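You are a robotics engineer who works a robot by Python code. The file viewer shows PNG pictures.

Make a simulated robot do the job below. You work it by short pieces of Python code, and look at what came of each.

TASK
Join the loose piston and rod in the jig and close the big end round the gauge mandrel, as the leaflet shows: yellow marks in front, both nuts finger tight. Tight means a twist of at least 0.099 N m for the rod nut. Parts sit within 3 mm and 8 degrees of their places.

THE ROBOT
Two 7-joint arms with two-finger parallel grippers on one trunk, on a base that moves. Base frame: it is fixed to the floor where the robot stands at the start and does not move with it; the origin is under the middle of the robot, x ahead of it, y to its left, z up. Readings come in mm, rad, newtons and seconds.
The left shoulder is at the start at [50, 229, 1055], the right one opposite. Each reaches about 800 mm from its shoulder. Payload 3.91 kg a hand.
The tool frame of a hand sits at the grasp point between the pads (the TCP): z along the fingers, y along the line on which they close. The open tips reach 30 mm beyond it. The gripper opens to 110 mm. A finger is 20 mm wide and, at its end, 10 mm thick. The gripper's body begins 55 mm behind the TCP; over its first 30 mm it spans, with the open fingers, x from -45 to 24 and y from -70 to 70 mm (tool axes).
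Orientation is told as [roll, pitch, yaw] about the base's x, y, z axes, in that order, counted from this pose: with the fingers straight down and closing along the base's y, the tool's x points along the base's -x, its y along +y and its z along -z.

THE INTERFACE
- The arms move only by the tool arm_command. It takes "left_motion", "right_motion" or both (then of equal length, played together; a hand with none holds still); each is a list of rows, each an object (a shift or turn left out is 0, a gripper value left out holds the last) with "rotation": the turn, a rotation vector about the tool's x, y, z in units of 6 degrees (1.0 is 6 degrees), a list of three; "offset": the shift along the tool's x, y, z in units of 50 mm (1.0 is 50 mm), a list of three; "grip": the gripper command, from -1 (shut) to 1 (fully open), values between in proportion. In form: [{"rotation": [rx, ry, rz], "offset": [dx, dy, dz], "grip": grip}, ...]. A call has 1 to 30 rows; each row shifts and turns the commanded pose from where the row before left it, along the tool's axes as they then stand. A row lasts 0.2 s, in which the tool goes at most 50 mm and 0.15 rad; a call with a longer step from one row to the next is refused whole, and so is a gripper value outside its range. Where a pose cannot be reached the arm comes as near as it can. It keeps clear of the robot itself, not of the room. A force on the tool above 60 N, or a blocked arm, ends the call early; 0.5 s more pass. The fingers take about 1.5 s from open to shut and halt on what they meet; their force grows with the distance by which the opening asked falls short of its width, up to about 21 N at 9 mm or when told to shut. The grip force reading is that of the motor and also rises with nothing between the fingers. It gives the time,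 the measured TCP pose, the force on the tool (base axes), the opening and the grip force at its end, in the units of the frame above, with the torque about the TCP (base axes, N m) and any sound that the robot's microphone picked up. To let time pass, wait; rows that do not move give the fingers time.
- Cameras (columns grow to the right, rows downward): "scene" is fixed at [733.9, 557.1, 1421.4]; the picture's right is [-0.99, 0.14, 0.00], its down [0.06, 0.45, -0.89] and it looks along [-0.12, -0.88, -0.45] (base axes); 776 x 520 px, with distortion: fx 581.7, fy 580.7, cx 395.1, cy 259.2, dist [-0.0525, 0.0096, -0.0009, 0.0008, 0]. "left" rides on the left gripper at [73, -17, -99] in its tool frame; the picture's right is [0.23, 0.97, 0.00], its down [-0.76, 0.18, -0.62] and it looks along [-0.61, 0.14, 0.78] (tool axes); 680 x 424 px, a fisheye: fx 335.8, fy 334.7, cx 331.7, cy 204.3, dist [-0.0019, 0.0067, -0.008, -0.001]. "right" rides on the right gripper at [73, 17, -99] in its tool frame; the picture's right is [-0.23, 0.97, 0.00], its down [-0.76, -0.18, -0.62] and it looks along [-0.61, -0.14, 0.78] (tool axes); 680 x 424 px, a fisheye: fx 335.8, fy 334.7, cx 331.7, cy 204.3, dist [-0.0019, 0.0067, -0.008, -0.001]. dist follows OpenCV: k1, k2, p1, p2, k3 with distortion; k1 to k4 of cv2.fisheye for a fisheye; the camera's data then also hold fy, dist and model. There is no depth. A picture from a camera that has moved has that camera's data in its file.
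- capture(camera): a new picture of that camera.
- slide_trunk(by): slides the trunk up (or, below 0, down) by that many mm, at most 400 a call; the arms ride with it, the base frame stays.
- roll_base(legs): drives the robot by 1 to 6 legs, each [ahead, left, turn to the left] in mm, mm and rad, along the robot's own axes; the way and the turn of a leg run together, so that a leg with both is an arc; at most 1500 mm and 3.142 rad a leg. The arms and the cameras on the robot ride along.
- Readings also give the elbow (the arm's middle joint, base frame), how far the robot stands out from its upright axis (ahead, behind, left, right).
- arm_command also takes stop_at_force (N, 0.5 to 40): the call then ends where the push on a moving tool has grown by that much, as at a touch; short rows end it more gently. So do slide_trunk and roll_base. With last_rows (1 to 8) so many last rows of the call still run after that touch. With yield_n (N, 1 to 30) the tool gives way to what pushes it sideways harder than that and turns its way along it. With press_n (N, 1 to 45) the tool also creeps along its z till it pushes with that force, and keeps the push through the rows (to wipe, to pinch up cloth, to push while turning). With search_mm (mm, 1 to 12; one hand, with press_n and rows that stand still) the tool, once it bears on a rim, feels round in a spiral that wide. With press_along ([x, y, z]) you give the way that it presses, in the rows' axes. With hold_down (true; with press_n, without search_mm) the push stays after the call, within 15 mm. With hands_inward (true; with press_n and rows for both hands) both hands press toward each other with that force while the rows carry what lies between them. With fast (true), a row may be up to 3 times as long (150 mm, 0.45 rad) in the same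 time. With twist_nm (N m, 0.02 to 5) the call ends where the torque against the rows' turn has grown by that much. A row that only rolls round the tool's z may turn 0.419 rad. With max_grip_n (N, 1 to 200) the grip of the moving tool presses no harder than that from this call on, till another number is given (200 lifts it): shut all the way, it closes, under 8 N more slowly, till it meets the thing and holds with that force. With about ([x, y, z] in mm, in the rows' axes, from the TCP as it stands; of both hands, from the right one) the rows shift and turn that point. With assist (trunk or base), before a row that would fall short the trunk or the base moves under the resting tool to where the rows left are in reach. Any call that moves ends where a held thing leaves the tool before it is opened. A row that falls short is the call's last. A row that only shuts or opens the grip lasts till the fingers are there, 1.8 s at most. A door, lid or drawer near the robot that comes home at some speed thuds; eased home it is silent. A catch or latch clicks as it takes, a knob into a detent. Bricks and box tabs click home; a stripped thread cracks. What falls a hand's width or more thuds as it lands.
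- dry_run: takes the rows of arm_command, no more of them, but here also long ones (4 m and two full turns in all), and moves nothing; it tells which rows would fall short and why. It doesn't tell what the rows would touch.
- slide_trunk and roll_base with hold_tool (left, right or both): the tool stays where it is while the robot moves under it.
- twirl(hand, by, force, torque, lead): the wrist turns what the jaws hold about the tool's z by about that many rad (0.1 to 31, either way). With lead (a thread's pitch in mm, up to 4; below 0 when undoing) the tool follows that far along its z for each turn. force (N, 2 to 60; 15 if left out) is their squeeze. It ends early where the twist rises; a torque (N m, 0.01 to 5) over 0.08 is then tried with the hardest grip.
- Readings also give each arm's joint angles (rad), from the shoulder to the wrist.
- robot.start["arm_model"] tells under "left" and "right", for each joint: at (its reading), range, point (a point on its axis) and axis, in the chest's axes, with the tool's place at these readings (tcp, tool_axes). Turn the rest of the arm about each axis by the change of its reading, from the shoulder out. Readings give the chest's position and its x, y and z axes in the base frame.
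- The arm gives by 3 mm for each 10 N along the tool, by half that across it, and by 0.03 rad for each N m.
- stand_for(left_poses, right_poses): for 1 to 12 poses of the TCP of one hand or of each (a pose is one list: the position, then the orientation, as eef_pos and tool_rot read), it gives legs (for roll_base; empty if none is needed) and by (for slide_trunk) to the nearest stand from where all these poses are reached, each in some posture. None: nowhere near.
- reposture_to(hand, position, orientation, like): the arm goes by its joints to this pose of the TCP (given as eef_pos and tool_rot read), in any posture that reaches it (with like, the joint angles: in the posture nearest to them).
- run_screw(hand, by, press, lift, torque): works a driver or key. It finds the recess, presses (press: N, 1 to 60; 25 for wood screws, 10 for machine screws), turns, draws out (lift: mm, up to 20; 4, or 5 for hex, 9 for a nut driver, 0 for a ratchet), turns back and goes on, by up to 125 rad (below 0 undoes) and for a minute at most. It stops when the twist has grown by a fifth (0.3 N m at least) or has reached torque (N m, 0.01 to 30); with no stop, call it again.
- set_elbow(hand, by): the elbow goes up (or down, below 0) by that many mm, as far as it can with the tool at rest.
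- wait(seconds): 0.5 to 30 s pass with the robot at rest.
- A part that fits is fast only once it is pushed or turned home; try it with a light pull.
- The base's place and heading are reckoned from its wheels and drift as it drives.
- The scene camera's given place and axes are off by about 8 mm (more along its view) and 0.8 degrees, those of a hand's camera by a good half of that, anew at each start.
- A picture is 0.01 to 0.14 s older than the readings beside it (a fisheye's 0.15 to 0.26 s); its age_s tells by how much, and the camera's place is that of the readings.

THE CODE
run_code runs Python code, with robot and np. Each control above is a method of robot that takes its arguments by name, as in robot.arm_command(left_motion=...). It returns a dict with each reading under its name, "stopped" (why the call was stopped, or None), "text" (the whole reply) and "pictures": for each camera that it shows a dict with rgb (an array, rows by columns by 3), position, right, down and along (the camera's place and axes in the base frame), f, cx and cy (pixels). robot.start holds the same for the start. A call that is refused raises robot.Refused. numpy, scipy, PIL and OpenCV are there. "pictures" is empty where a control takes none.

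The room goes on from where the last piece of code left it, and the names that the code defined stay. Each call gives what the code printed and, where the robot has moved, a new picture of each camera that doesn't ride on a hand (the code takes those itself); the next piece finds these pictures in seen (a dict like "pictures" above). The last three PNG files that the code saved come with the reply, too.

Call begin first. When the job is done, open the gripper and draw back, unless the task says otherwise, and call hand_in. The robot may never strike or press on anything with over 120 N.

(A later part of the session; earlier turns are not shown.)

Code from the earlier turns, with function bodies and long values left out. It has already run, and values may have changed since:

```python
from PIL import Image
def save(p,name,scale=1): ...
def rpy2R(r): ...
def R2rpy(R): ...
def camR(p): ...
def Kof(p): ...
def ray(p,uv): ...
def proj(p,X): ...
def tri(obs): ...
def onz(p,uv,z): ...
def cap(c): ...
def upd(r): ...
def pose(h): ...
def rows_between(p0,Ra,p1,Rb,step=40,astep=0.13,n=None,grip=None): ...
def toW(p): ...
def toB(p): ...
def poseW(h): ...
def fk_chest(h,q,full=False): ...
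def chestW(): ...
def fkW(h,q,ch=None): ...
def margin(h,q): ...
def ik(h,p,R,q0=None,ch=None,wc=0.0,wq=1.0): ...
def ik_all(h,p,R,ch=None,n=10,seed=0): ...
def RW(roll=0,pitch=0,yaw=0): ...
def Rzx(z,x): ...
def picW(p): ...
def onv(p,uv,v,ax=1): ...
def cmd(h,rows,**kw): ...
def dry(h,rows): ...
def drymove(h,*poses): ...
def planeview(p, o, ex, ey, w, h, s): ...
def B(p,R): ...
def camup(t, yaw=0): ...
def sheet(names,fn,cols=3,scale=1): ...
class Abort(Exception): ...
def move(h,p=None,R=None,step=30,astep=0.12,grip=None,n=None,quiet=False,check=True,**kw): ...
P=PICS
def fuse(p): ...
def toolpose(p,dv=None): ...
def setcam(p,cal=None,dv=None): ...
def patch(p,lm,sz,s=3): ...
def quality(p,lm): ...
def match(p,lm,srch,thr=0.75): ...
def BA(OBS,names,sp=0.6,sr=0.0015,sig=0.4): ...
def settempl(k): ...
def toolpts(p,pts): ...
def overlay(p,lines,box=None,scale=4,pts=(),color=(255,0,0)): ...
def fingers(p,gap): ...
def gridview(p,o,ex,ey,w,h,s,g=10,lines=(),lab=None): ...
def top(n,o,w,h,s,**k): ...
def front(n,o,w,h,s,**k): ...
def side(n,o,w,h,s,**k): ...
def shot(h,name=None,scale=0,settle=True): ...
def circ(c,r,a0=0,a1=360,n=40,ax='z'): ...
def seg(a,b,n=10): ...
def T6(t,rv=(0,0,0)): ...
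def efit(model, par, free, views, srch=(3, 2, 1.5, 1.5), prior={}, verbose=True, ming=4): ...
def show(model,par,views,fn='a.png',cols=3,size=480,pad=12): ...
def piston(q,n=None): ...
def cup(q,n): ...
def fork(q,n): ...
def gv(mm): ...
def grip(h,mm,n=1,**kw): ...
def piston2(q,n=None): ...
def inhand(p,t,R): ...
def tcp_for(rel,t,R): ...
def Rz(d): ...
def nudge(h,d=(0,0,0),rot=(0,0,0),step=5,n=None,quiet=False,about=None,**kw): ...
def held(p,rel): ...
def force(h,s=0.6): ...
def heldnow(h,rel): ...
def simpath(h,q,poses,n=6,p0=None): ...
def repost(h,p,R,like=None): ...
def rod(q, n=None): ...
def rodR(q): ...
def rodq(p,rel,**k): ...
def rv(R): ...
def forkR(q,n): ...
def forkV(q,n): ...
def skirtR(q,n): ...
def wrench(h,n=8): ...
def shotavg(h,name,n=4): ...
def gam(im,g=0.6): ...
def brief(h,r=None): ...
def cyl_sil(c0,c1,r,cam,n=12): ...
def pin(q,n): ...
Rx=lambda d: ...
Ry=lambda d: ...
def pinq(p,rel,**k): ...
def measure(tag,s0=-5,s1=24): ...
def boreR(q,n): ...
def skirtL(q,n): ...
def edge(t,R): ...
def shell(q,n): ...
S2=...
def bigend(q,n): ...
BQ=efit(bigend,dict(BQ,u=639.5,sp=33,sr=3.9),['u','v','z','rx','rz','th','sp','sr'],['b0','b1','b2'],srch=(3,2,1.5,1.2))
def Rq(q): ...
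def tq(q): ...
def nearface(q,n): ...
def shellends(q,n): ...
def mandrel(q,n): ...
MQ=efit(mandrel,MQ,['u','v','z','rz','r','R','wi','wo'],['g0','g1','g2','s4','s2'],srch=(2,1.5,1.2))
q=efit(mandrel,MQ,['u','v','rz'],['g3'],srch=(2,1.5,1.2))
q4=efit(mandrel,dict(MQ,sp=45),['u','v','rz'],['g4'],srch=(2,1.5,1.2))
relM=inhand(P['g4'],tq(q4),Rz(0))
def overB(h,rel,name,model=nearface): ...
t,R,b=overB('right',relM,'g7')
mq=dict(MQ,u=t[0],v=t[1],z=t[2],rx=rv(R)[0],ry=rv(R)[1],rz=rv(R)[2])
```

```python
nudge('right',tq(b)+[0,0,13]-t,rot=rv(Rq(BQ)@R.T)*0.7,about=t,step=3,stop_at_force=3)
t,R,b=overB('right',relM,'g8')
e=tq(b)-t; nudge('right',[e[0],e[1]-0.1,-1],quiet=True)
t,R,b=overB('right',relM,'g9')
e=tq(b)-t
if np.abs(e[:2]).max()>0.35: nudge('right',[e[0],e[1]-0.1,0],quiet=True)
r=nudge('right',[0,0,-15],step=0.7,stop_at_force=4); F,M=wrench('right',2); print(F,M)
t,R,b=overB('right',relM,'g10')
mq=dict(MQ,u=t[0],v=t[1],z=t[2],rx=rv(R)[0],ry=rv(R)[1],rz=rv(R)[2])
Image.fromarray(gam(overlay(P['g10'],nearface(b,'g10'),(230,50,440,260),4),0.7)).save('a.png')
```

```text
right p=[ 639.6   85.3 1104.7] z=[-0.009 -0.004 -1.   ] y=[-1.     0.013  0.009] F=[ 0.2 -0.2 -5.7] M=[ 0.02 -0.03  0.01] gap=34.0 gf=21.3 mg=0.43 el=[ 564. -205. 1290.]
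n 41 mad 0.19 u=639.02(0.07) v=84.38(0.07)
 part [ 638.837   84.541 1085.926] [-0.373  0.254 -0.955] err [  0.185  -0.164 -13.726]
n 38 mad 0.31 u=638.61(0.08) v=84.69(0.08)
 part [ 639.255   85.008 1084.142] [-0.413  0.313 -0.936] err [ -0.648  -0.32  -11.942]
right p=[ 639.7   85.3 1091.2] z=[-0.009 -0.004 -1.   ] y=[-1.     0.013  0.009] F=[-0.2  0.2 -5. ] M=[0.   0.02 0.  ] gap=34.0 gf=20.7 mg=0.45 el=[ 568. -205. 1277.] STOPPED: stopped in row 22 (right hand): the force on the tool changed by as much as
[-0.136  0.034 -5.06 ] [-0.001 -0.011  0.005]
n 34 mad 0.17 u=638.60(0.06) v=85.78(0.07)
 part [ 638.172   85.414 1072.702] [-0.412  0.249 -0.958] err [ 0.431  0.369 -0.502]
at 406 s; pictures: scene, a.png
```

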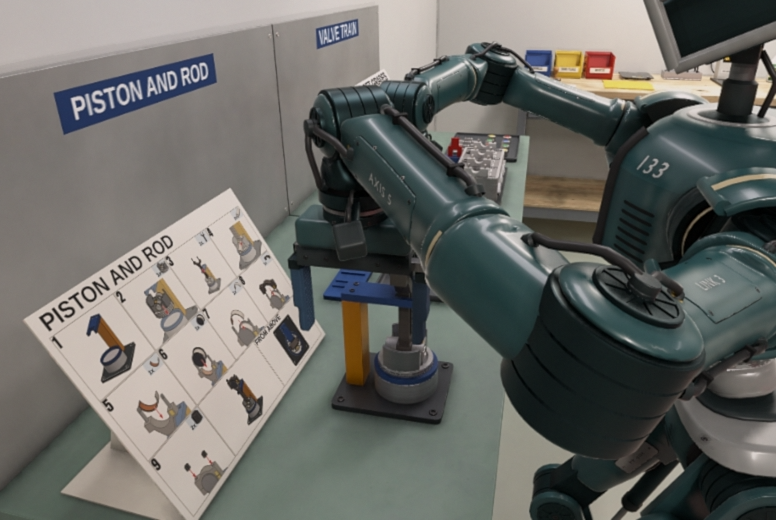

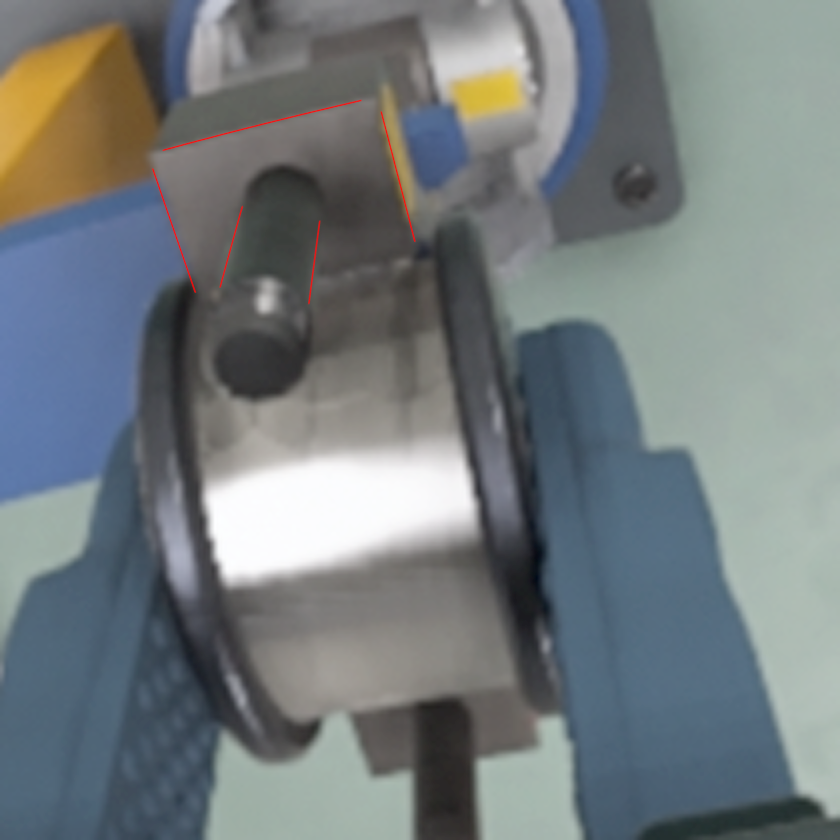

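```python
nudge('right',[0.2,0.1,-1.0],step=0.5); print(force('right'))
F=force('right')
if F[2]<-2: nudge('right',[0,0,-0.7],step=0.5); print(force('right'))
grip('right',40); grip('right',60)
nudge('right',[0,0,60],step=6,stop_at_force=4)
shotavg('right','g11',2)
move('right',[639,100,1160],RW(0,0,90)); shotavg('right','g12',2)
move('right',[690,84,1165],RW(0,0,10)); shotavg('right','g13',2)
sheet([gam(top(n,[639,85,1072],100,50,8,g=5),0.7) for n in('g11','g12','g13')],'a.png',2)
```

```text
right p=[ 640.    85.3 1091. ] z=[-0.009 -0.004 -1.   ] y=[-1.     0.013  0.009] F=[-0.6 -0.1 -4.2] M=[ 0.07 -0.01  0.02] gap=34.0 gf=20.8 mg=0.45 el=[ 568. -205. 1277.]
[-0.115  0.16  -4.08 ]
right p=[ 640.1   85.3 1090.9] z=[-0.007 -0.004 -1.   ] y=[-1.     0.013  0.007] F=[ 0.1 -0.7  0.2] M=[ 0.02 -0.   -0.01] gap=34.0 gf=21.6 mg=0.45 el=[ 568. -205. 1277.]
[-0.186 -0.157 -0.43 ]
right p=[ 639.9   83.5 1091. ] z=[-0.009 -0.004 -1.   ] y=[-1.     0.013  0.009] F=[-0.4  0.4 -0.1] M=[-0.02 -0.04  0.01] gap=39.8 gf=0.0 mg=0.45 el=[ 568. -205. 1277.]
right p=[ 639.9   83.5 1091. ] z=[-0.009 -0.004 -1.   ] y=[-1.     0.013  0.009] F=[ 0.5  0.7 -0.4] M=[ 0.01 -0.01 -0.01] gap=59.8 gf=0.2 mg=0.45 el=[ 567. -207. 1280.]
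right p=[ 638.   85. 1148.] z=[-0.009 -0.004 -1.   ] y=[-1.     0.013  0.009] F=[ 0.2 -0.9  0. ] M=[-0.01  0.01  0.05] gap=59.8 gf=0.1 mg=0.33 el=[ 561. -202. 1302.]
right p=[ 639.9   99.6 1161.5] z=[-0.002 -0.003 -1.   ] y=[-1.     0.004  0.002] F=[-0.2 -0.7  0.5] M=[-0.02  0.02  0.02] gap=59.8 gf=0.0 mg=0.33 el=[ 555. -188. 1308.]
right p=[ 690.2   83.8 1165.2] z=[ 0.005  0.001 -1.   ] y=[-0.175  0.985 -0.   ] F=[-1.3  0.5 -0.6] M=[-0.03 -0.01 -0.01] gap=59.8 gf=0.1 mg=0.37 el=[ 547. -181. 1326.]
at 418 s; pictures: scene, a.png
```

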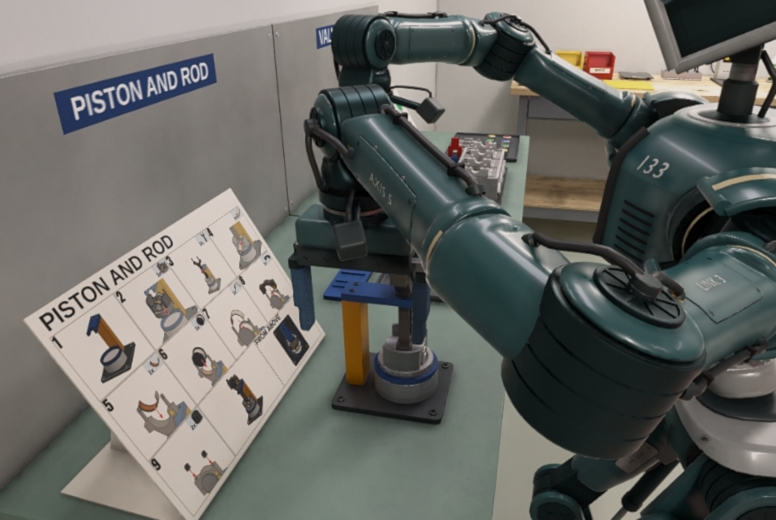

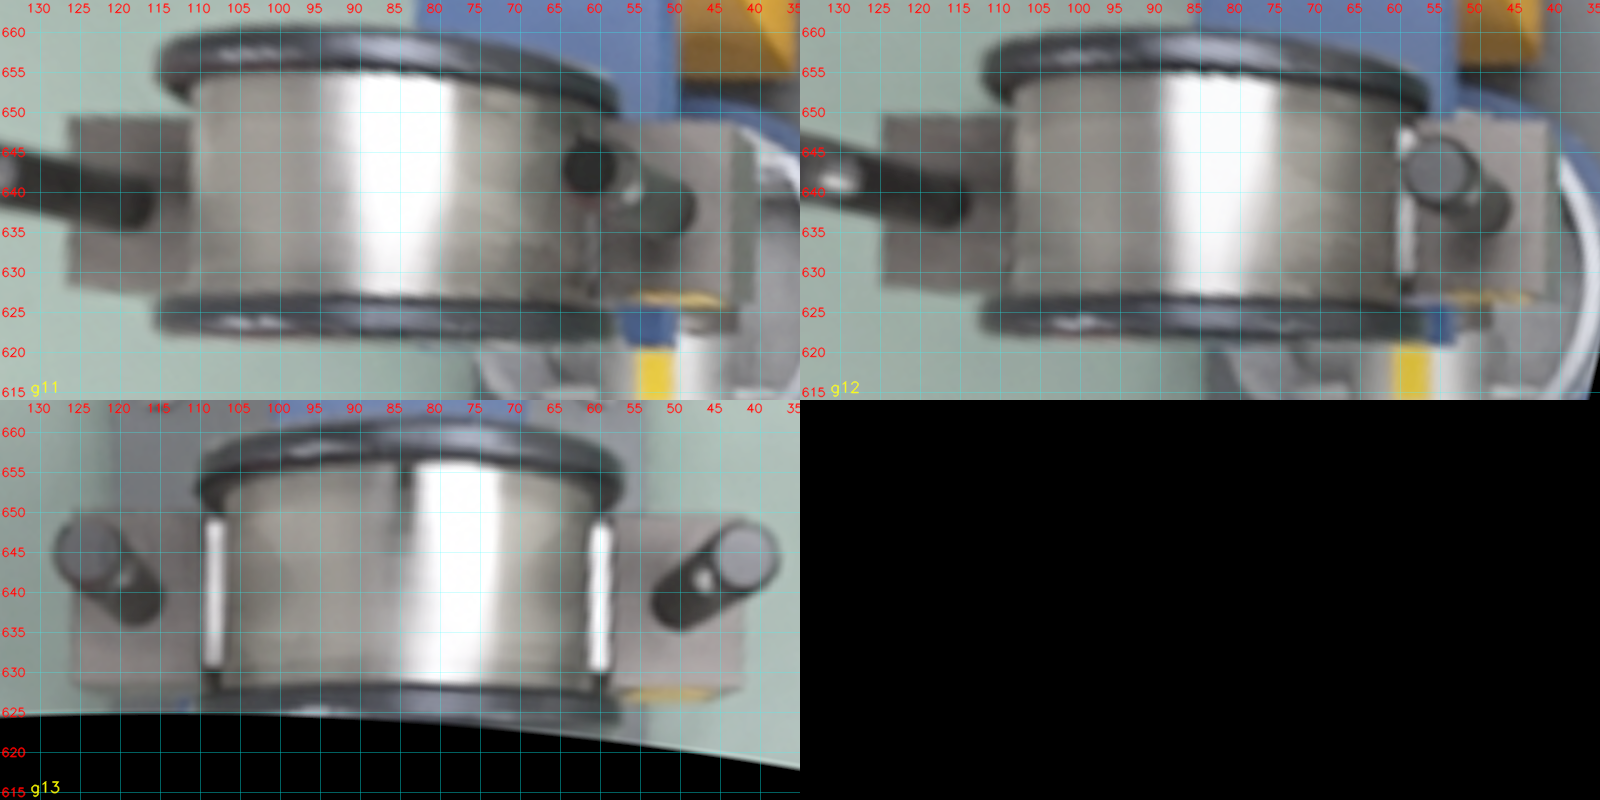

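```python
move('right',[650,-150,1155],RW(0,0,20))
move('right',[686,-470,1000],RW(0,0,17.7))
move('right',[686.7,-487.7,935],RW(0,0,17.7),grip=gv(34)); shotavg('right','t0',2)
S2.update(z=854.2)
q=efit(shell,S2,['u','v','yaw'],['t0'],srch=(2,1.5,1.2)); assert np.hypot(q['u']-S2['u'],q['v']-S2['v'])<2.5
t,R=toolpose(P['t0'])
nudge('right',np.array([q['u'],q['v'],905])-t,rot=rv(RW(0,0,q['yaw']-90)@R.T),step=4,stop_at_force=3)
shotavg('right','t1',2); t,R=toolpose(P['t1'])
q=efit(shell,S2,['u','v','yaw'],['t1'],srch=(2,1.5,1.2)); print(t+30*R[:,2])
q_=efit(shell,S2,['u','v','z','yaw'],['t1'],srch=(2,1.5,1.2))
Image.fromarray(gam(overlay(P['t1'],shell(q,'t1')+fingers(P['t1'],34),(240,60,440,240),4),0.7)).save('a.png')
```

```text
right p=[ 647.4 -148.3 1153.8] z=[ 0.001  0.003 -1.   ] y=[-0.338  0.941  0.003] F=[-0.5 -0.1  1. ] M=[-0.01 -0.03  0.01] gap=59.8 gf=0.0 mg=0.35 el=[ 480. -395. 1310.]
right p=[ 688.  -471.2 1001. ] z=[-0.     0.004 -1.   ] y=[-0.307  0.952  0.004] F=[ 0.1  0.4 -0.2] M=[-0.03  0.01  0.  ] gap=59.8 gf=0.1 mg=0.50 el=[ 387. -491. 1206.]
right p=[ 685.4 -488.2  933.2] z=[-0.    -0.005 -1.   ] y=[-0.297  0.955 -0.005] F=[ 0.9 -1.   0.1] M=[-0.04  0.02 -0.05] gap=34.0 gf=0.0 mg=0.53 el=[ 389. -491. 1196.]
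n 63 mad 0.18 u=687.43(0.11) v=-487.61(0.07) yaw=107.56(0.25)
right p=[ 687.7 -486.4  903.6] z=[-0.001  0.002 -1.   ] y=[-0.305  0.952  0.002] F=[ 0.   0.  -0.7] M=[-0.    0.04  0.02] gap=34.0 gf=0.1 mg=0.53 el=[ 402. -488. 1185.]
n 62 mad 0.18 u=686.32(0.09) v=-487.22(0.06) yaw=107.71(0.22)
[ 687.147 -486.757  873.173]
n 62 mad 0.09 u=686.71(0.21) v=-487.22(0.05) z=853.54(0.35) yaw=107.68(0.21)
at 427 s; pictures: scene, a.png
```

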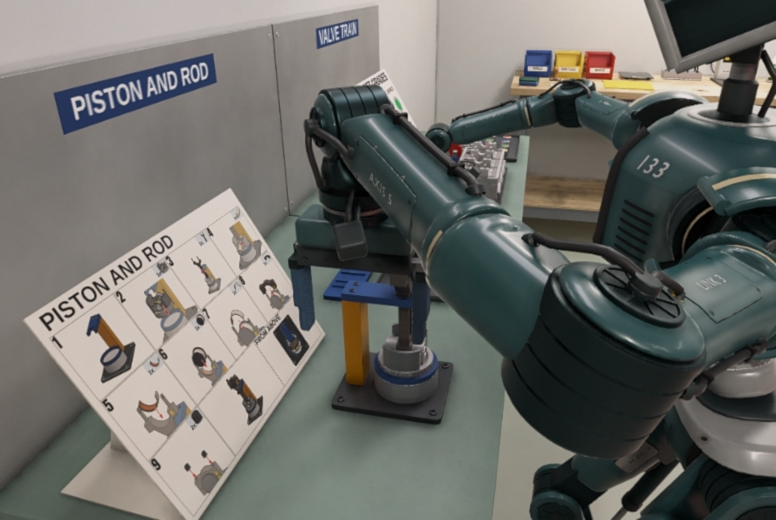

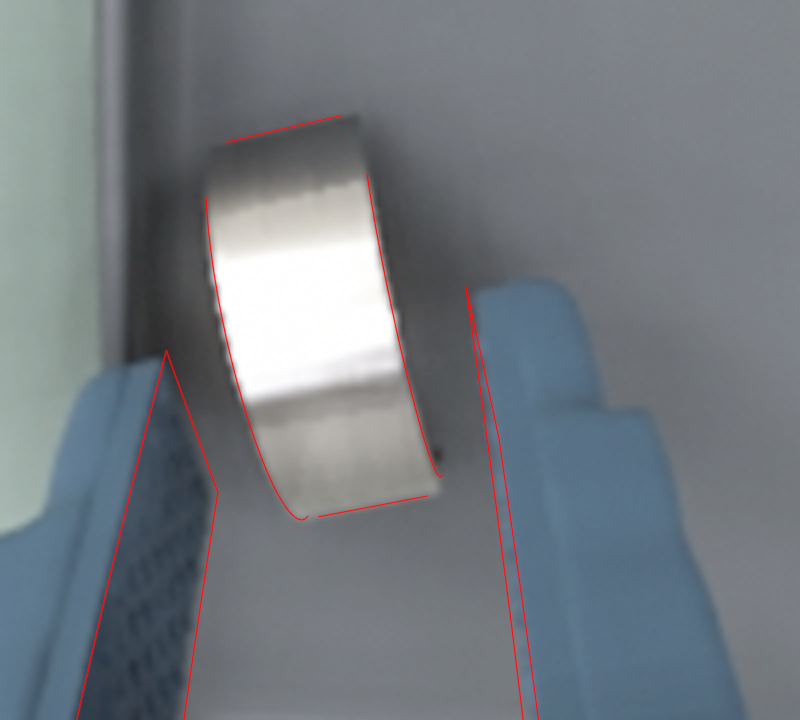

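```python
nudge('right',[-0.45,-0.45,1.3],grip=gv(24)); grip('right',24)
shotavg('right','t2',2); t,R=toolpose(P['t2'])
q=efit(shell,S2,['u','v','z','yaw'],['t2'],srch=(2,1.5,1.2)); print(t+30*R[:,2],'depth',q['z']+25.1-(t+30*R[:,2])[2])
assert 3<q['z']+25.1-(t+30*R[:,2])[2]<5.5
grip('right',0,max_grip_n=15)
shotavg('right','t3',2)
nudge('right',[0,0,30],step=4)
shotavg('right','t4',2)
sheet([overlay(P[n],[],(260,70,420,230),4) for n in('t2','t3','t4')],'a.png',3)
```

```text
right p=[ 687.9 -488.1  906.9] z=[-0.001  0.002 -1.   ] y=[-0.305  0.952  0.002] F=[ 0.  -0.3 -0.2] M=[ 0.03 -0.02  0.04] gap=23.9 gf=0.0 mg=0.53 el=[ 401. -488. 1182.]
right p=[ 687.9 -488.1  907. ] z=[-0.001  0.002 -1.   ] y=[-0.305  0.952  0.002] F=[-1.1 -0.3  0. ] M=[-0.    0.01  0.03] gap=23.9 gf=0.0 mg=0.53 el=[ 401. -488. 1182.]
n 62 mad 0.18 u=687.33(0.22) v=-487.10(0.07) z=854.59(0.39) yaw=107.71(0.27)
[ 687.091 -487.501  875.813] depth 3.880796864963486
right p=[ 688.  -488.   906.9] z=[-0.001  0.002 -1.   ] y=[-0.305  0.952  0.002] F=[-0.7  0.3 -0.5] M=[-0.01  0.03  0.  ] gap=18.0 gf=12.3 mg=0.53 el=[ 401. -488. 1182.]
right p=[ 687.  -488.2  935. ] z=[-0.001  0.002 -1.   ] y=[-0.305  0.952  0.002] F=[-0.9 -0.2 -0.7] M=[0.01 0.   0.01] gap=18.0 gf=12.4 mg=0.57 el=[ 396. -489. 1192.]
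at 433 s; pictures: scene, a.png
```

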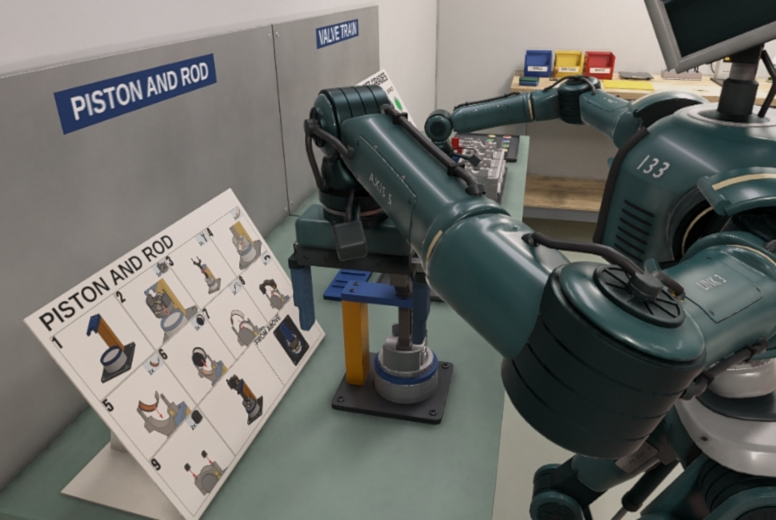

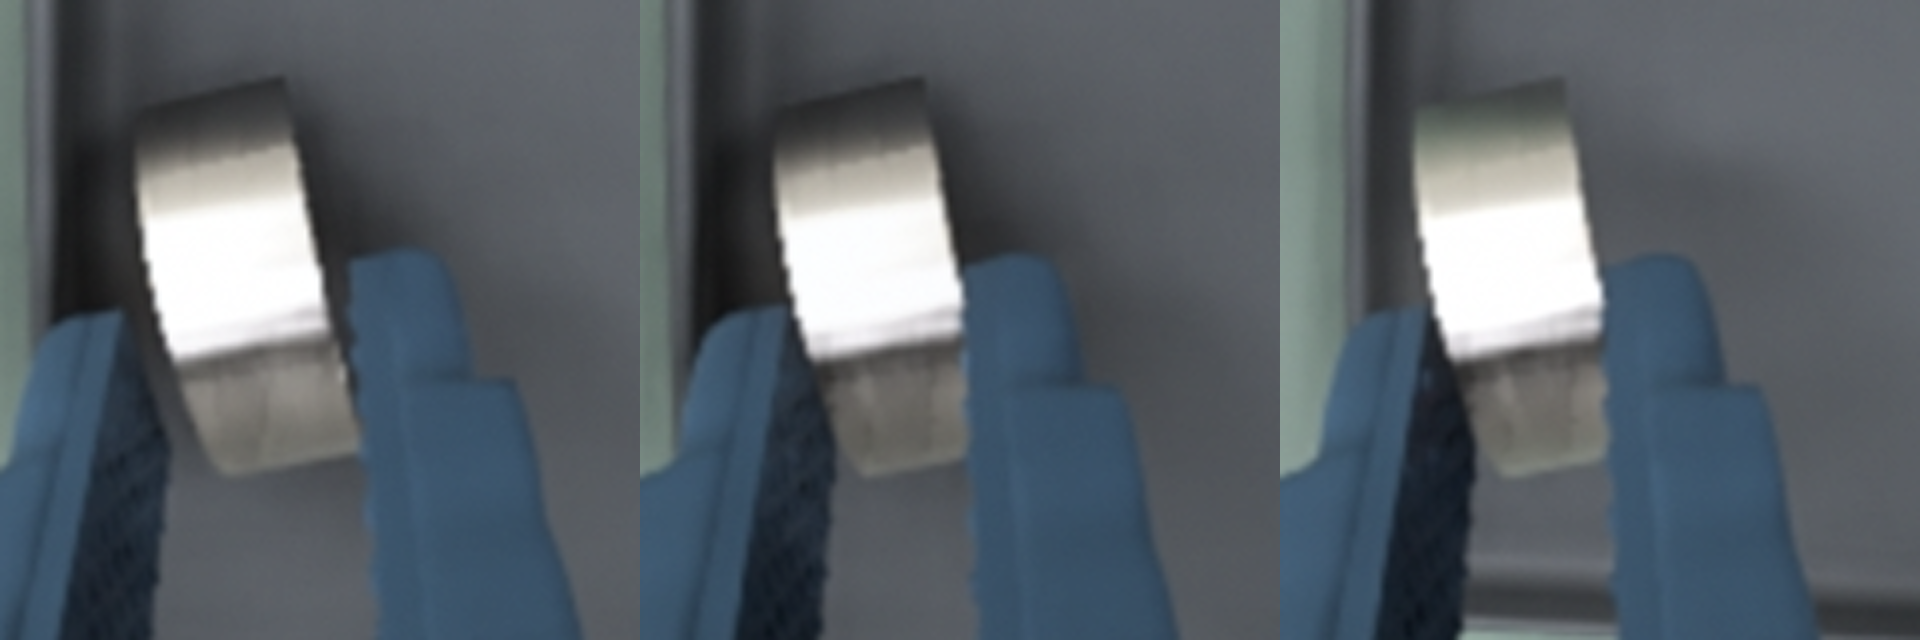

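```python
relT=inhand(P['t2'],tq(q),Rz(q['yaw']-180)); relT[0][1]=0.1; print(relT)
move('right',[680,-420,1060],RW(0,0,50))
move('right',[650,-120,1175],RW(0,0,90))
BQ.update(u=638.7,v=84.3)
move('right',*tcp_for(relT,tq(BQ)+[0,0,50],Rq(BQ)),step=20)
t,R,b=overB('right',relT,'t5')
nudge('right',tq(b)+[0,0,22]-t,rot=rv(Rq(BQ)@R.T),about=t,step=3,stop_at_force=3)
t,R,b=overB('right',relT,'t6')
sq=dict(S2,u=t[0],v=t[1],z=t[2],yaw=rv(R)[2],rx=rv(R)[0])
Image.fromarray(gam(overlay(P['t6'],shell(sq,'t6')+nearface(b,'t6'),(240,10,440,240),4),0.7)).save('a.png')
```

```text
(array([-0.331,  0.1  , 51.22 ]), array([[ 0.001, -1.   , -0.001],
       [-1.   , -0.001,  0.003],
       [-0.003,  0.001, -1.   ]]))
right p=[ 680.4 -419.8 1061.6] z=[ 0.003 -0.003 -1.   ] y=[-0.769  0.639 -0.004] F=[-0.   0.3 -1.3] M=[ 0.01 -0.01  0.01] gap=18.0 gf=12.6 mg=0.36 el=[ 389. -487. 1225.]
right p=[ 649.6 -119.6 1173.7] z=[-0.006  0.006 -1.   ] y=[-1.     0.007  0.006] F=[ 0.8  0.1 -0.2] M=[-0.01  0.03  0.01] gap=17.9 gf=13.0 mg=0.30 el=[ 497. -370. 1315.]
right p=[ 641.    84.1 1173.4] z=[ 0.004 -0.011 -1.   ] y=[-1.     0.008 -0.004] F=[ 0.2  0.3 -0.9] M=[-0.02 -0.02 -0.02] gap=17.9 gf=12.4 mg=0.37 el=[ 541. -200. 1333.]
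n 37 mad 0.25 u=639.52(0.11) v=84.98(0.11)
 part [ 640.503   83.581 1121.226] [-0.614 -0.47  -0.554] err [ -0.986   1.398 -49.026]
right p=[ 638.8   83.6 1145.9] z=[-0.005 -0.003 -1.   ] y=[-1.     0.017  0.005] F=[-0.4  0.1  0.2] M=[-0.03 -0.    0.01] gap=17.8 gf=12.1 mg=0.42 el=[ 551. -199. 1320.]
n 38 mad 0.38 u=638.23(0.11) v=84.58(0.11)
 part [ 638.221   83.687 1094.462] [-0.237  0.206 -1.059] err [  0.013   0.896 -22.262]
at 443 s; pictures: scene, a.png
```

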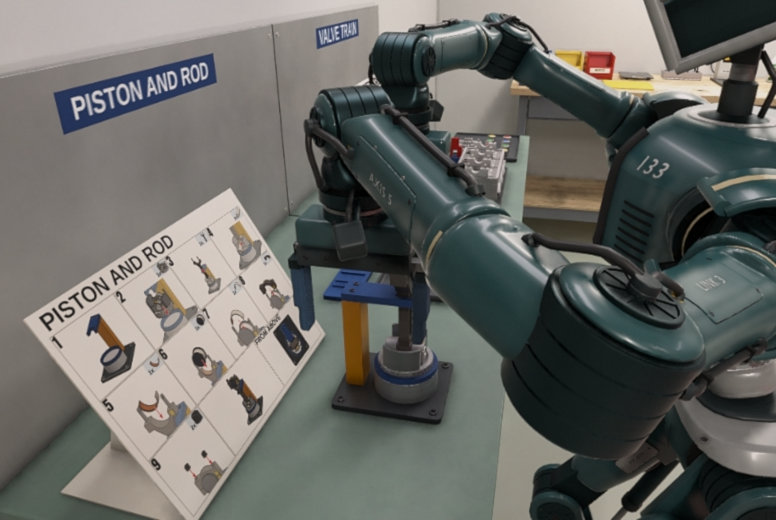

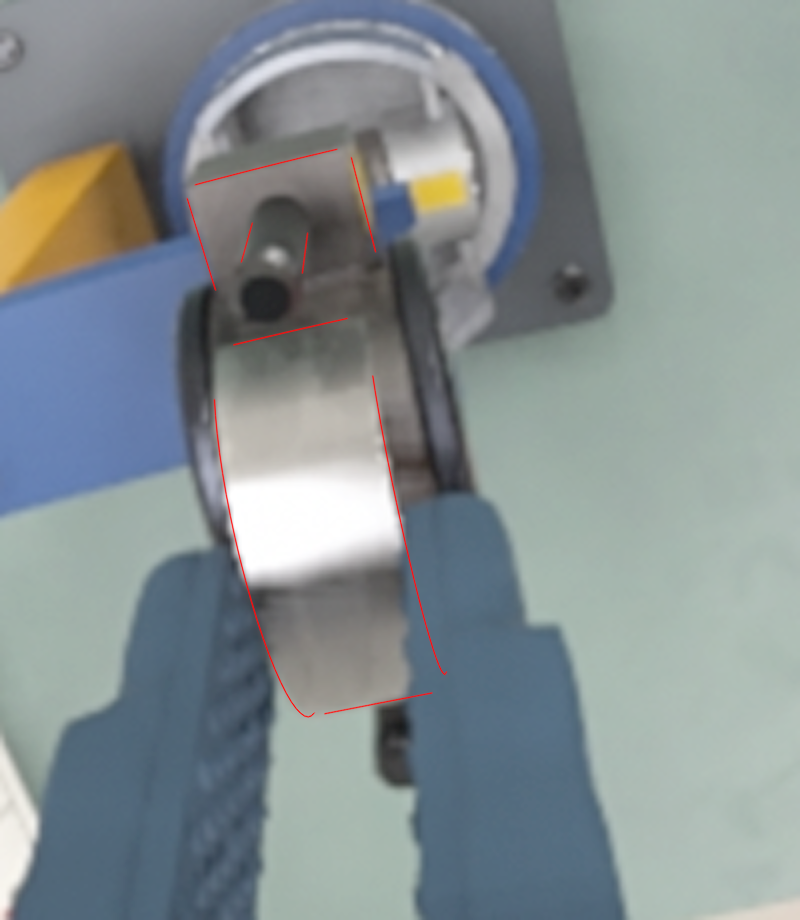

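```python
nudge('right',tq(b)+[0.2,0,11]-t,step=3,stop_at_force=3)
t,R,b=overB('right',relT,'t7')
e=tq(b)-t
if np.abs(e[:2]).max()>0.3: nudge('right',[e[0]+0.2,e[1],0],quiet=True)
r=nudge('right',[0,0,-9],step=0.6,stop_at_force=2.5); F,M=wrench('right',2); print(F,M)
t,R,b=overB('right',relT,'t8')
sq=dict(S2,u=t[0],v=t[1],z=t[2],yaw=rv(R)[2],rx=rv(R)[0])
Image.fromarray(gam(overlay(P['t8'],shell(sq,'t8')+nearface(b,'t8'),(240,10,440,240),4),0.7)).save('a.png')
```

```text
right p=[ 640.1   85.3 1134.9] z=[-0.005 -0.003 -1.   ] y=[-1.     0.017  0.005] F=[-0.5 -0.6 -0.3] M=[-0.02 -0.02  0.03] gap=17.6 gf=12.2 mg=0.45 el=[ 551. -200. 1322.]
n 40 mad 0.28 u=638.41(0.09) v=85.03(0.09)
 part [ 639.274   85.659 1083.536] [-0.208  0.173 -1.085] err [ -0.862  -0.632 -11.336]
right p=[ 640.5   83.8 1128.8] z=[-0.005 -0.003 -1.   ] y=[-1.     0.017  0.005] F=[ 0.3  0.1 -0.3] M=[-0.05 -0.03 -0.01] gap=17.6 gf=12.8 mg=0.46 el=[ 552. -200. 1318.] STOPPED: stopped in row 14 (right hand): the force on the tool changed by as much as
[ 0.135 -0.27   0.455] [-0.015 -0.016  0.   ]
n 40 mad 0.27 u=639.16(0.09) v=84.31(0.09)
 part [ 638.599   84.408 1076.682] [-0.219  0.15  -1.071] err [ 0.557 -0.094 -4.482]
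at 450 s; pictures: scene, a.png
```

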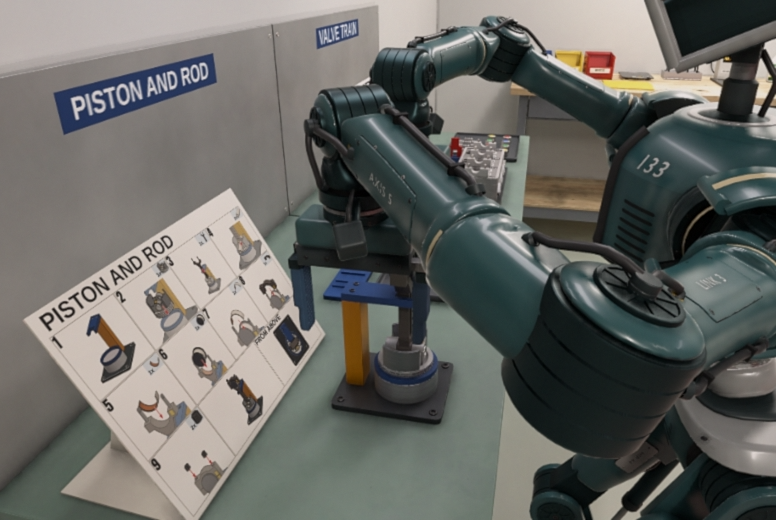

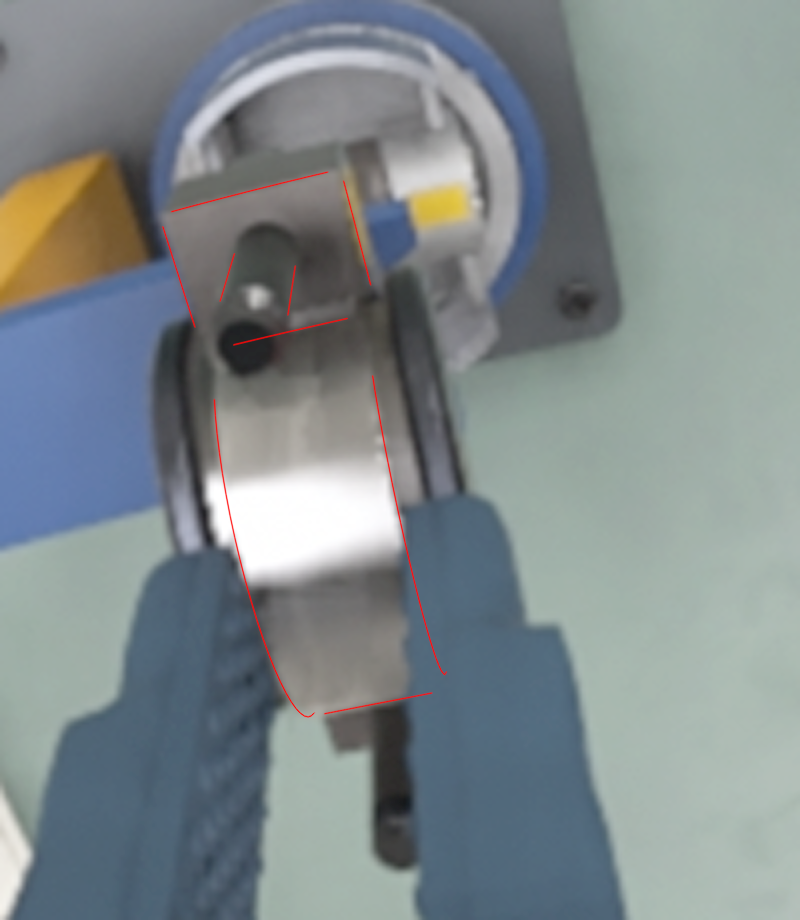

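```python
nudge('right',[0.4,0,0.5],quiet=True)
grip('right',22); grip('right',30)
nudge('right',[0,0,25],step=5,stop_at_force=4)
grip('right',70)
shotavg('right','t9',2)
move('right',[680,84,1165],RW(0,0,10)); shotavg('right','t10',2)
move('right',[650,95,1150],RW(0,0,130)); shotavg('right','t11',2)
sheet([gam(overlay(P['t9'],[],(250,10,420,200),3),0.7),gam(top('t10',[639,85,1090],100,70,8,g=5),0.7),gam(overlay(P['t11'],[],(240,10,440,200),3),0.7)],'a.png',3)
```

```text
right p=[ 640.6   83.9 1128.8] z=[-0.005 -0.003 -1.   ] y=[-1.     0.017  0.005] F=[ 0.2  1.1 -1. ] M=[0.03 0.01 0.  ] gap=21.6 gf=0.1 mg=0.46 el=[ 552. -200. 1318.]
right p=[ 640.4   83.9 1128.8] z=[-0.005 -0.003 -1.   ] y=[-1.     0.017  0.005] F=[0.5 0.7 0.3] M=[ 0.   -0.03  0.  ] gap=29.8 gf=0.1 mg=0.46 el=[ 552. -200. 1318.]
right p=[ 638.3   85.3 1153.8] z=[-0.005 -0.003 -1.   ] y=[-1.     0.017  0.005] F=[-0.1 -0.7  0. ] M=[-0.03  0.01 -0.02] gap=29.4 gf=0.1 mg=0.41 el=[ 549. -200. 1329.]
right p=[ 638.3   85.3 1153.9] z=[-0.005 -0.003 -1.   ] y=[-1.     0.017  0.005] F=[-0.5  0.9 -0.3] M=[-0.02 -0.04  0.02] gap=69.7 gf=0.1 mg=0.41 el=[ 549. -200. 1329.]
right p=[ 681.2   83.8 1164.7] z=[-0.005 -0.004 -1.   ] y=[-0.17   0.985 -0.003] F=[0.9 0.2 0.4] M=[-0.01  0.02  0.01] gap=69.7 gf=0.0 mg=0.38 el=[ 533. -174. 1349.]
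right p=[ 650.2   95.3 1149.8] z=[ 0.004  0.    -1.   ] y=[-0.766 -0.643 -0.003] F=[-0.7  0.2  0.2] M=[-0.02 -0.01  0.02] gap=69.7 gf=0.0 mg=0.36 el=[ 554. -191. 1306.]
at 462 s; pictures: scene
```

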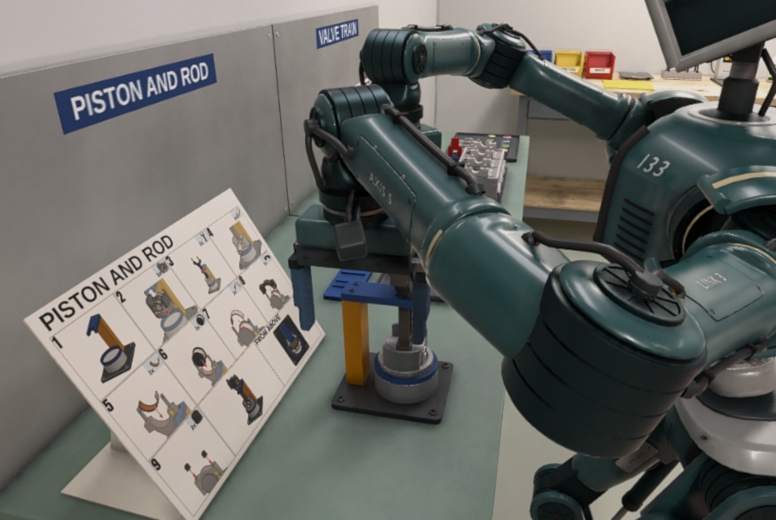

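View /workdir/runs/start0/a.png

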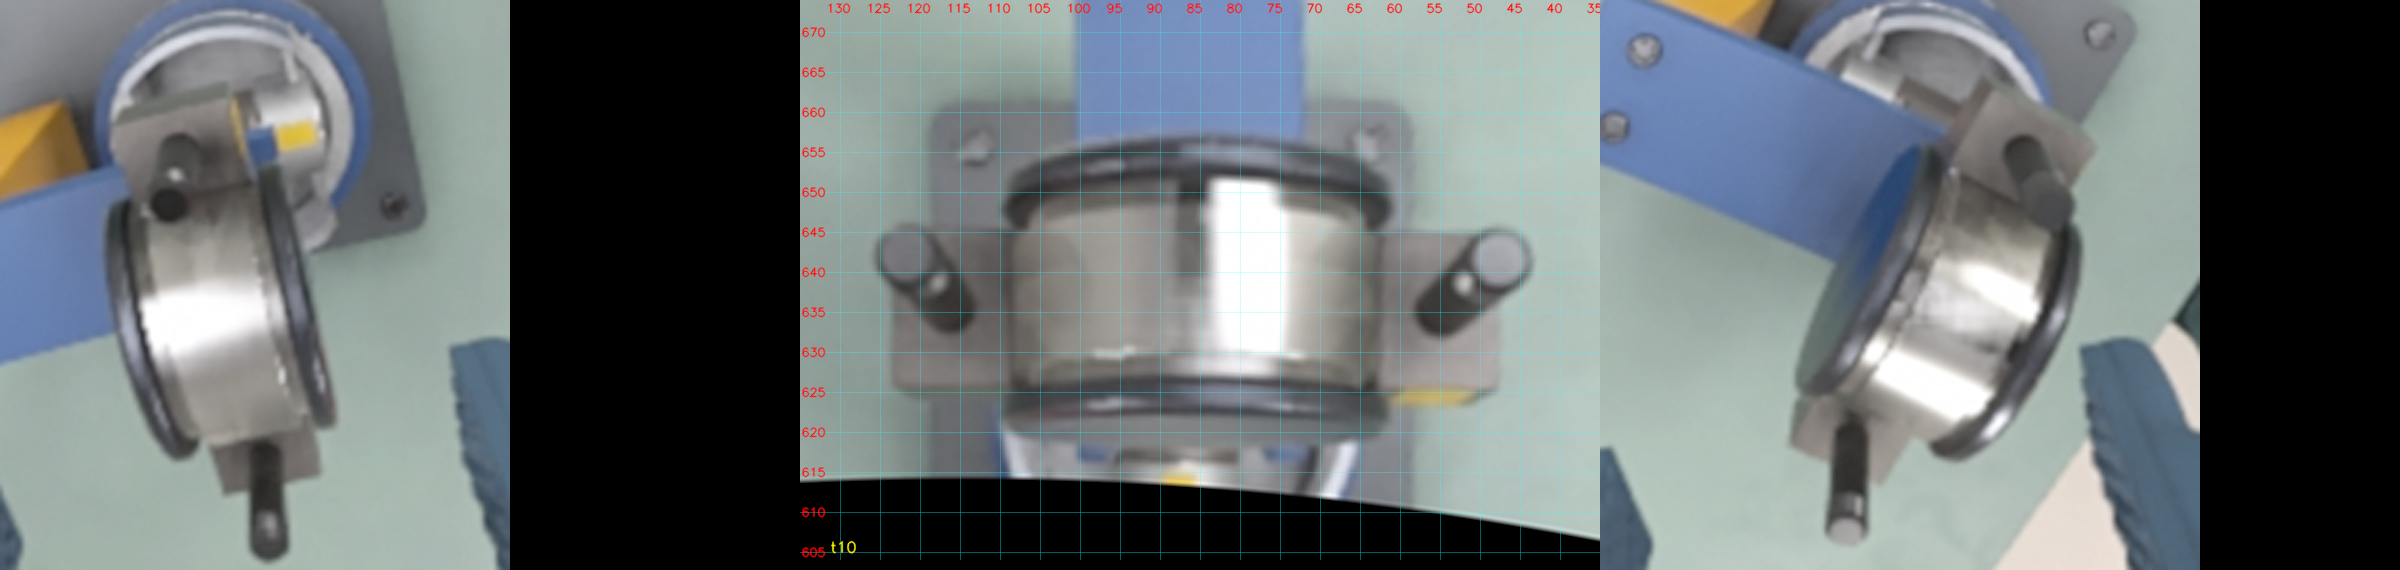

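```python
ims=[]
for n in('t9','t10','t11'):
    b=efit(bigend,dict(BQ,parts='s'),['u','v'],[n],srch=(2,1.5,1.2),verbose=False)
    sq=dict(S2,u=b['u'],v=b['v'],z=1072.2,yaw=-0.8,a0=0,a1=180); uv=proj(P[n],[b['u'],b['v'],1085])
    ims.append(gam(overlay(P[n],shell(sq,n),(uv[0]-65,max(0,uv[1]-65),uv[0]+65,max(0,uv[1]-65)+130),4),0.7))
sheet(ims,'a.png',3)
move('right',[660,-150,1150],RW(0,0,60))
move('right',[690,-330,1000],RW(0,0,20)); shotavg('right','k0',2)
move('right',[712,-325,985],RW(0,0,60)); shotavg('right','k1',2)
move('right',[715,-320,985],RW(0,0,125)); shotavg('right','k2',2)
sheet([gam(top(n,[710,-317,880],100,80,5,g=5),0.8) for n in('k0','k1','k2')],'b.png',3)
```

```text
right p=[ 661.3 -150.3 1150.4] z=[ 0.002  0.006 -1.   ] y=[-0.868  0.497  0.001] F=[-0.3 -0.1  0.4] M=[ 0.01 -0.01 -0.03] gap=69.7 gf=0.0 mg=0.37 el=[ 481. -393. 1306.]
right p=[ 689.7 -330.8 1000.9] z=[-0.002 -0.001 -1.   ] y=[-0.336  0.942  0.   ] F=[-0.4 -0.5  0.3] M=[ 0.   -0.03 -0.02] gap=69.7 gf=0.0 mg=0.49 el=[ 424. -468. 1235.]
right p=[ 712.7 -325.3  983.8] z=[-0.    -0.001 -1.   ] y=[-0.87   0.492  0.   ] F=[ 0.5 -0.4  0.1] M=[0.03 0.   0.03] gap=69.7 gf=0.1 mg=0.52 el=[ 447. -457. 1227.]
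right p=[ 714.9 -319.2  984.3] z=[ 0.    -0.002 -1.   ] y=[-0.821 -0.571  0.001] F=[-0.4  0.3 -0.4] M=[-0.01 -0.   -0.01] gap=69.7 gf=0.1 mg=0.56 el=[ 453. -454. 1223.]
at 473 s; pictures: scene, a.png, b.png
```

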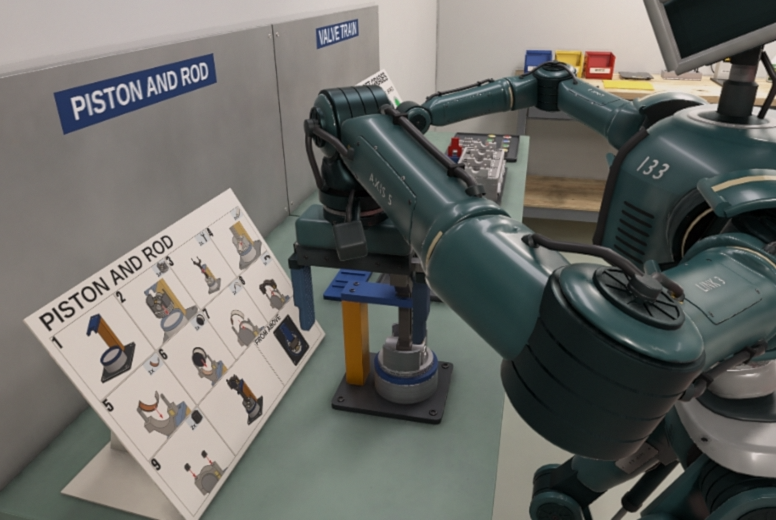

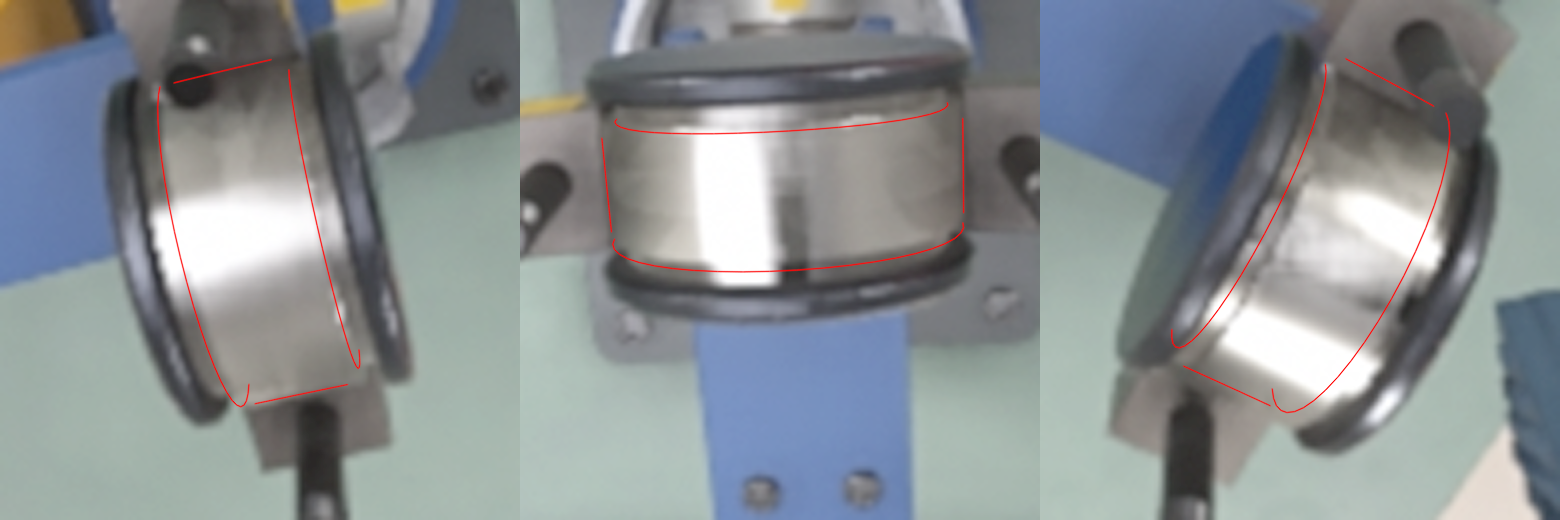

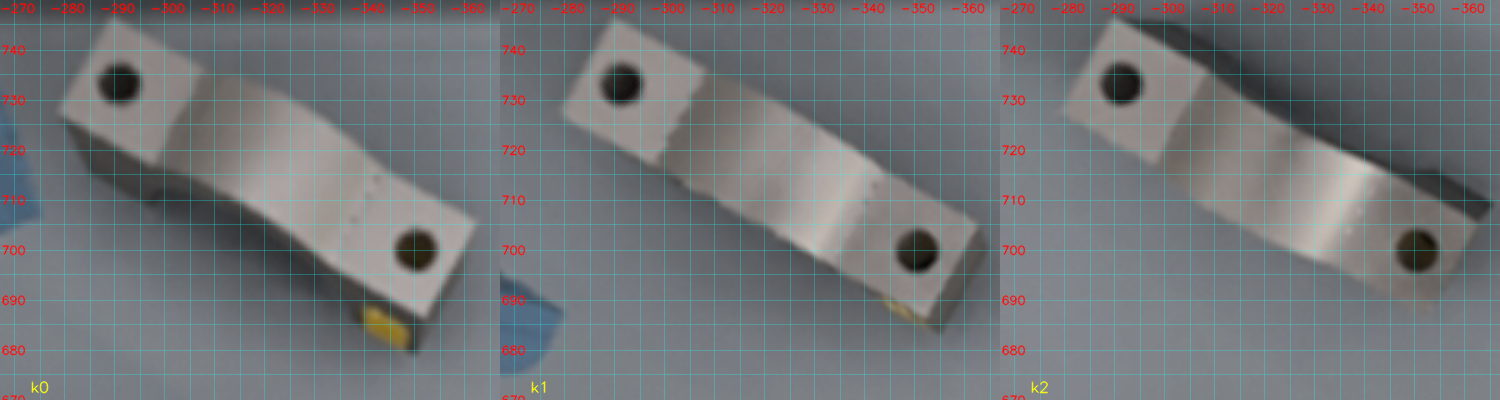

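```python
def capm(q,n):
    T=lambda X:np.array(X,float)@Rq(q).T+tq(q); H=q['H']; th=11; L=[]; parts=q.get('parts','hef')
    for s in(1,-1):
        if 'h' in parts: L.append(circ([0,s*q['sp'],H],q['rh'],0,360,20))
        if 'e' in parts: L.append(seg([-th+1.5,s*42,H],[th-1.5,s*42,H],10))
        if 'f' in parts:
            for e in(1,-1): L.append(seg([e*th,s*23,H],[e*th,s*40.5,H],8))
        if 'b' in parts: L.append(seg([-th,s*27,0],[-th,s*40.5,0],8))
    return [T(l) for l in L]
KQ=efit(capm,dict(u=716.6,v=-320.7,z=854,rx=0,ry=0,rz=-29.4,H=26,sp=34,rh=4.3),['u','v','H','rz','sp','rh'],['k0','k1','k2','s4','g2'],srch=(2,1.5,1.2))
Rk=RW(0,0,KQ['rz'])
move('right',[716.6,-320.7,985],RW(0,0,40),quiet=True)
move('right',[KQ['u'],KQ['v'],940],Rk,grip=gv(97)); shotavg('right','k3',2)
q=efit(capm,KQ,['u','v','rz'],['k3'],srch=(2,1.5,1.2)); assert np.linalg.norm(tq(q)-tq(KQ))<2.5
t,R=toolpose(P['k3'])
nudge('right',np.array([q['u'],q['v'],895])-t,rot=rv(RW(0,0,q['rz'])@R.T),step=4,stop_at_force=3)
shotavg('right','k4',2); t,R=toolpose(P['k4'])
q=efit(capm,dict(KQ,parts='hfb'),['u','v','z','rz'],['k4'],srch=(2,1.5,1.2)); print(t+30*R[:,2])
Image.fromarray(gam(overlay(P['k4'],capm(q,'k4'),(150,60,520,280),3.5),0.7)).save('a.png')
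```

```text
n 334 mad 0.15 u=716.49(0.04) v=-320.71(0.04) H=25.66(0.11) rz=-29.36(0.05) sp=34.02(0.06) rh=4.16(0.04)
right p=[ 715.1 -320.9  939.4] z=[-0.002  0.001 -1.   ] y=[0.491 0.871 0.   ] F=[-0.6 -0.2 -0.4] M=[0.   0.02 0.01] gap=96.7 gf=0.0 mg=0.45 el=[ 460. -451. 1221.]
n 92 mad 0.14 u=715.86(0.05) v=-320.25(0.06) rz=-29.35(0.08)
right p=[ 716.6 -321.   895.3] z=[-0.004 -0.    -1.   ] y=[ 0.488  0.873 -0.002] F=[ 0.3  0.4 -0.2] M=[ 0.04  0.   -0.02] gap=96.7 gf=0.1 mg=0.42 el=[ 471. -445. 1205.]
n 76 mad 0.17 u=716.79(0.11) v=-320.62(0.12) z=854.42(0.22) rz=-29.34(0.07)
[ 716.405 -321.182  864.667]
at 482 s; pictures: scene, a.png
```

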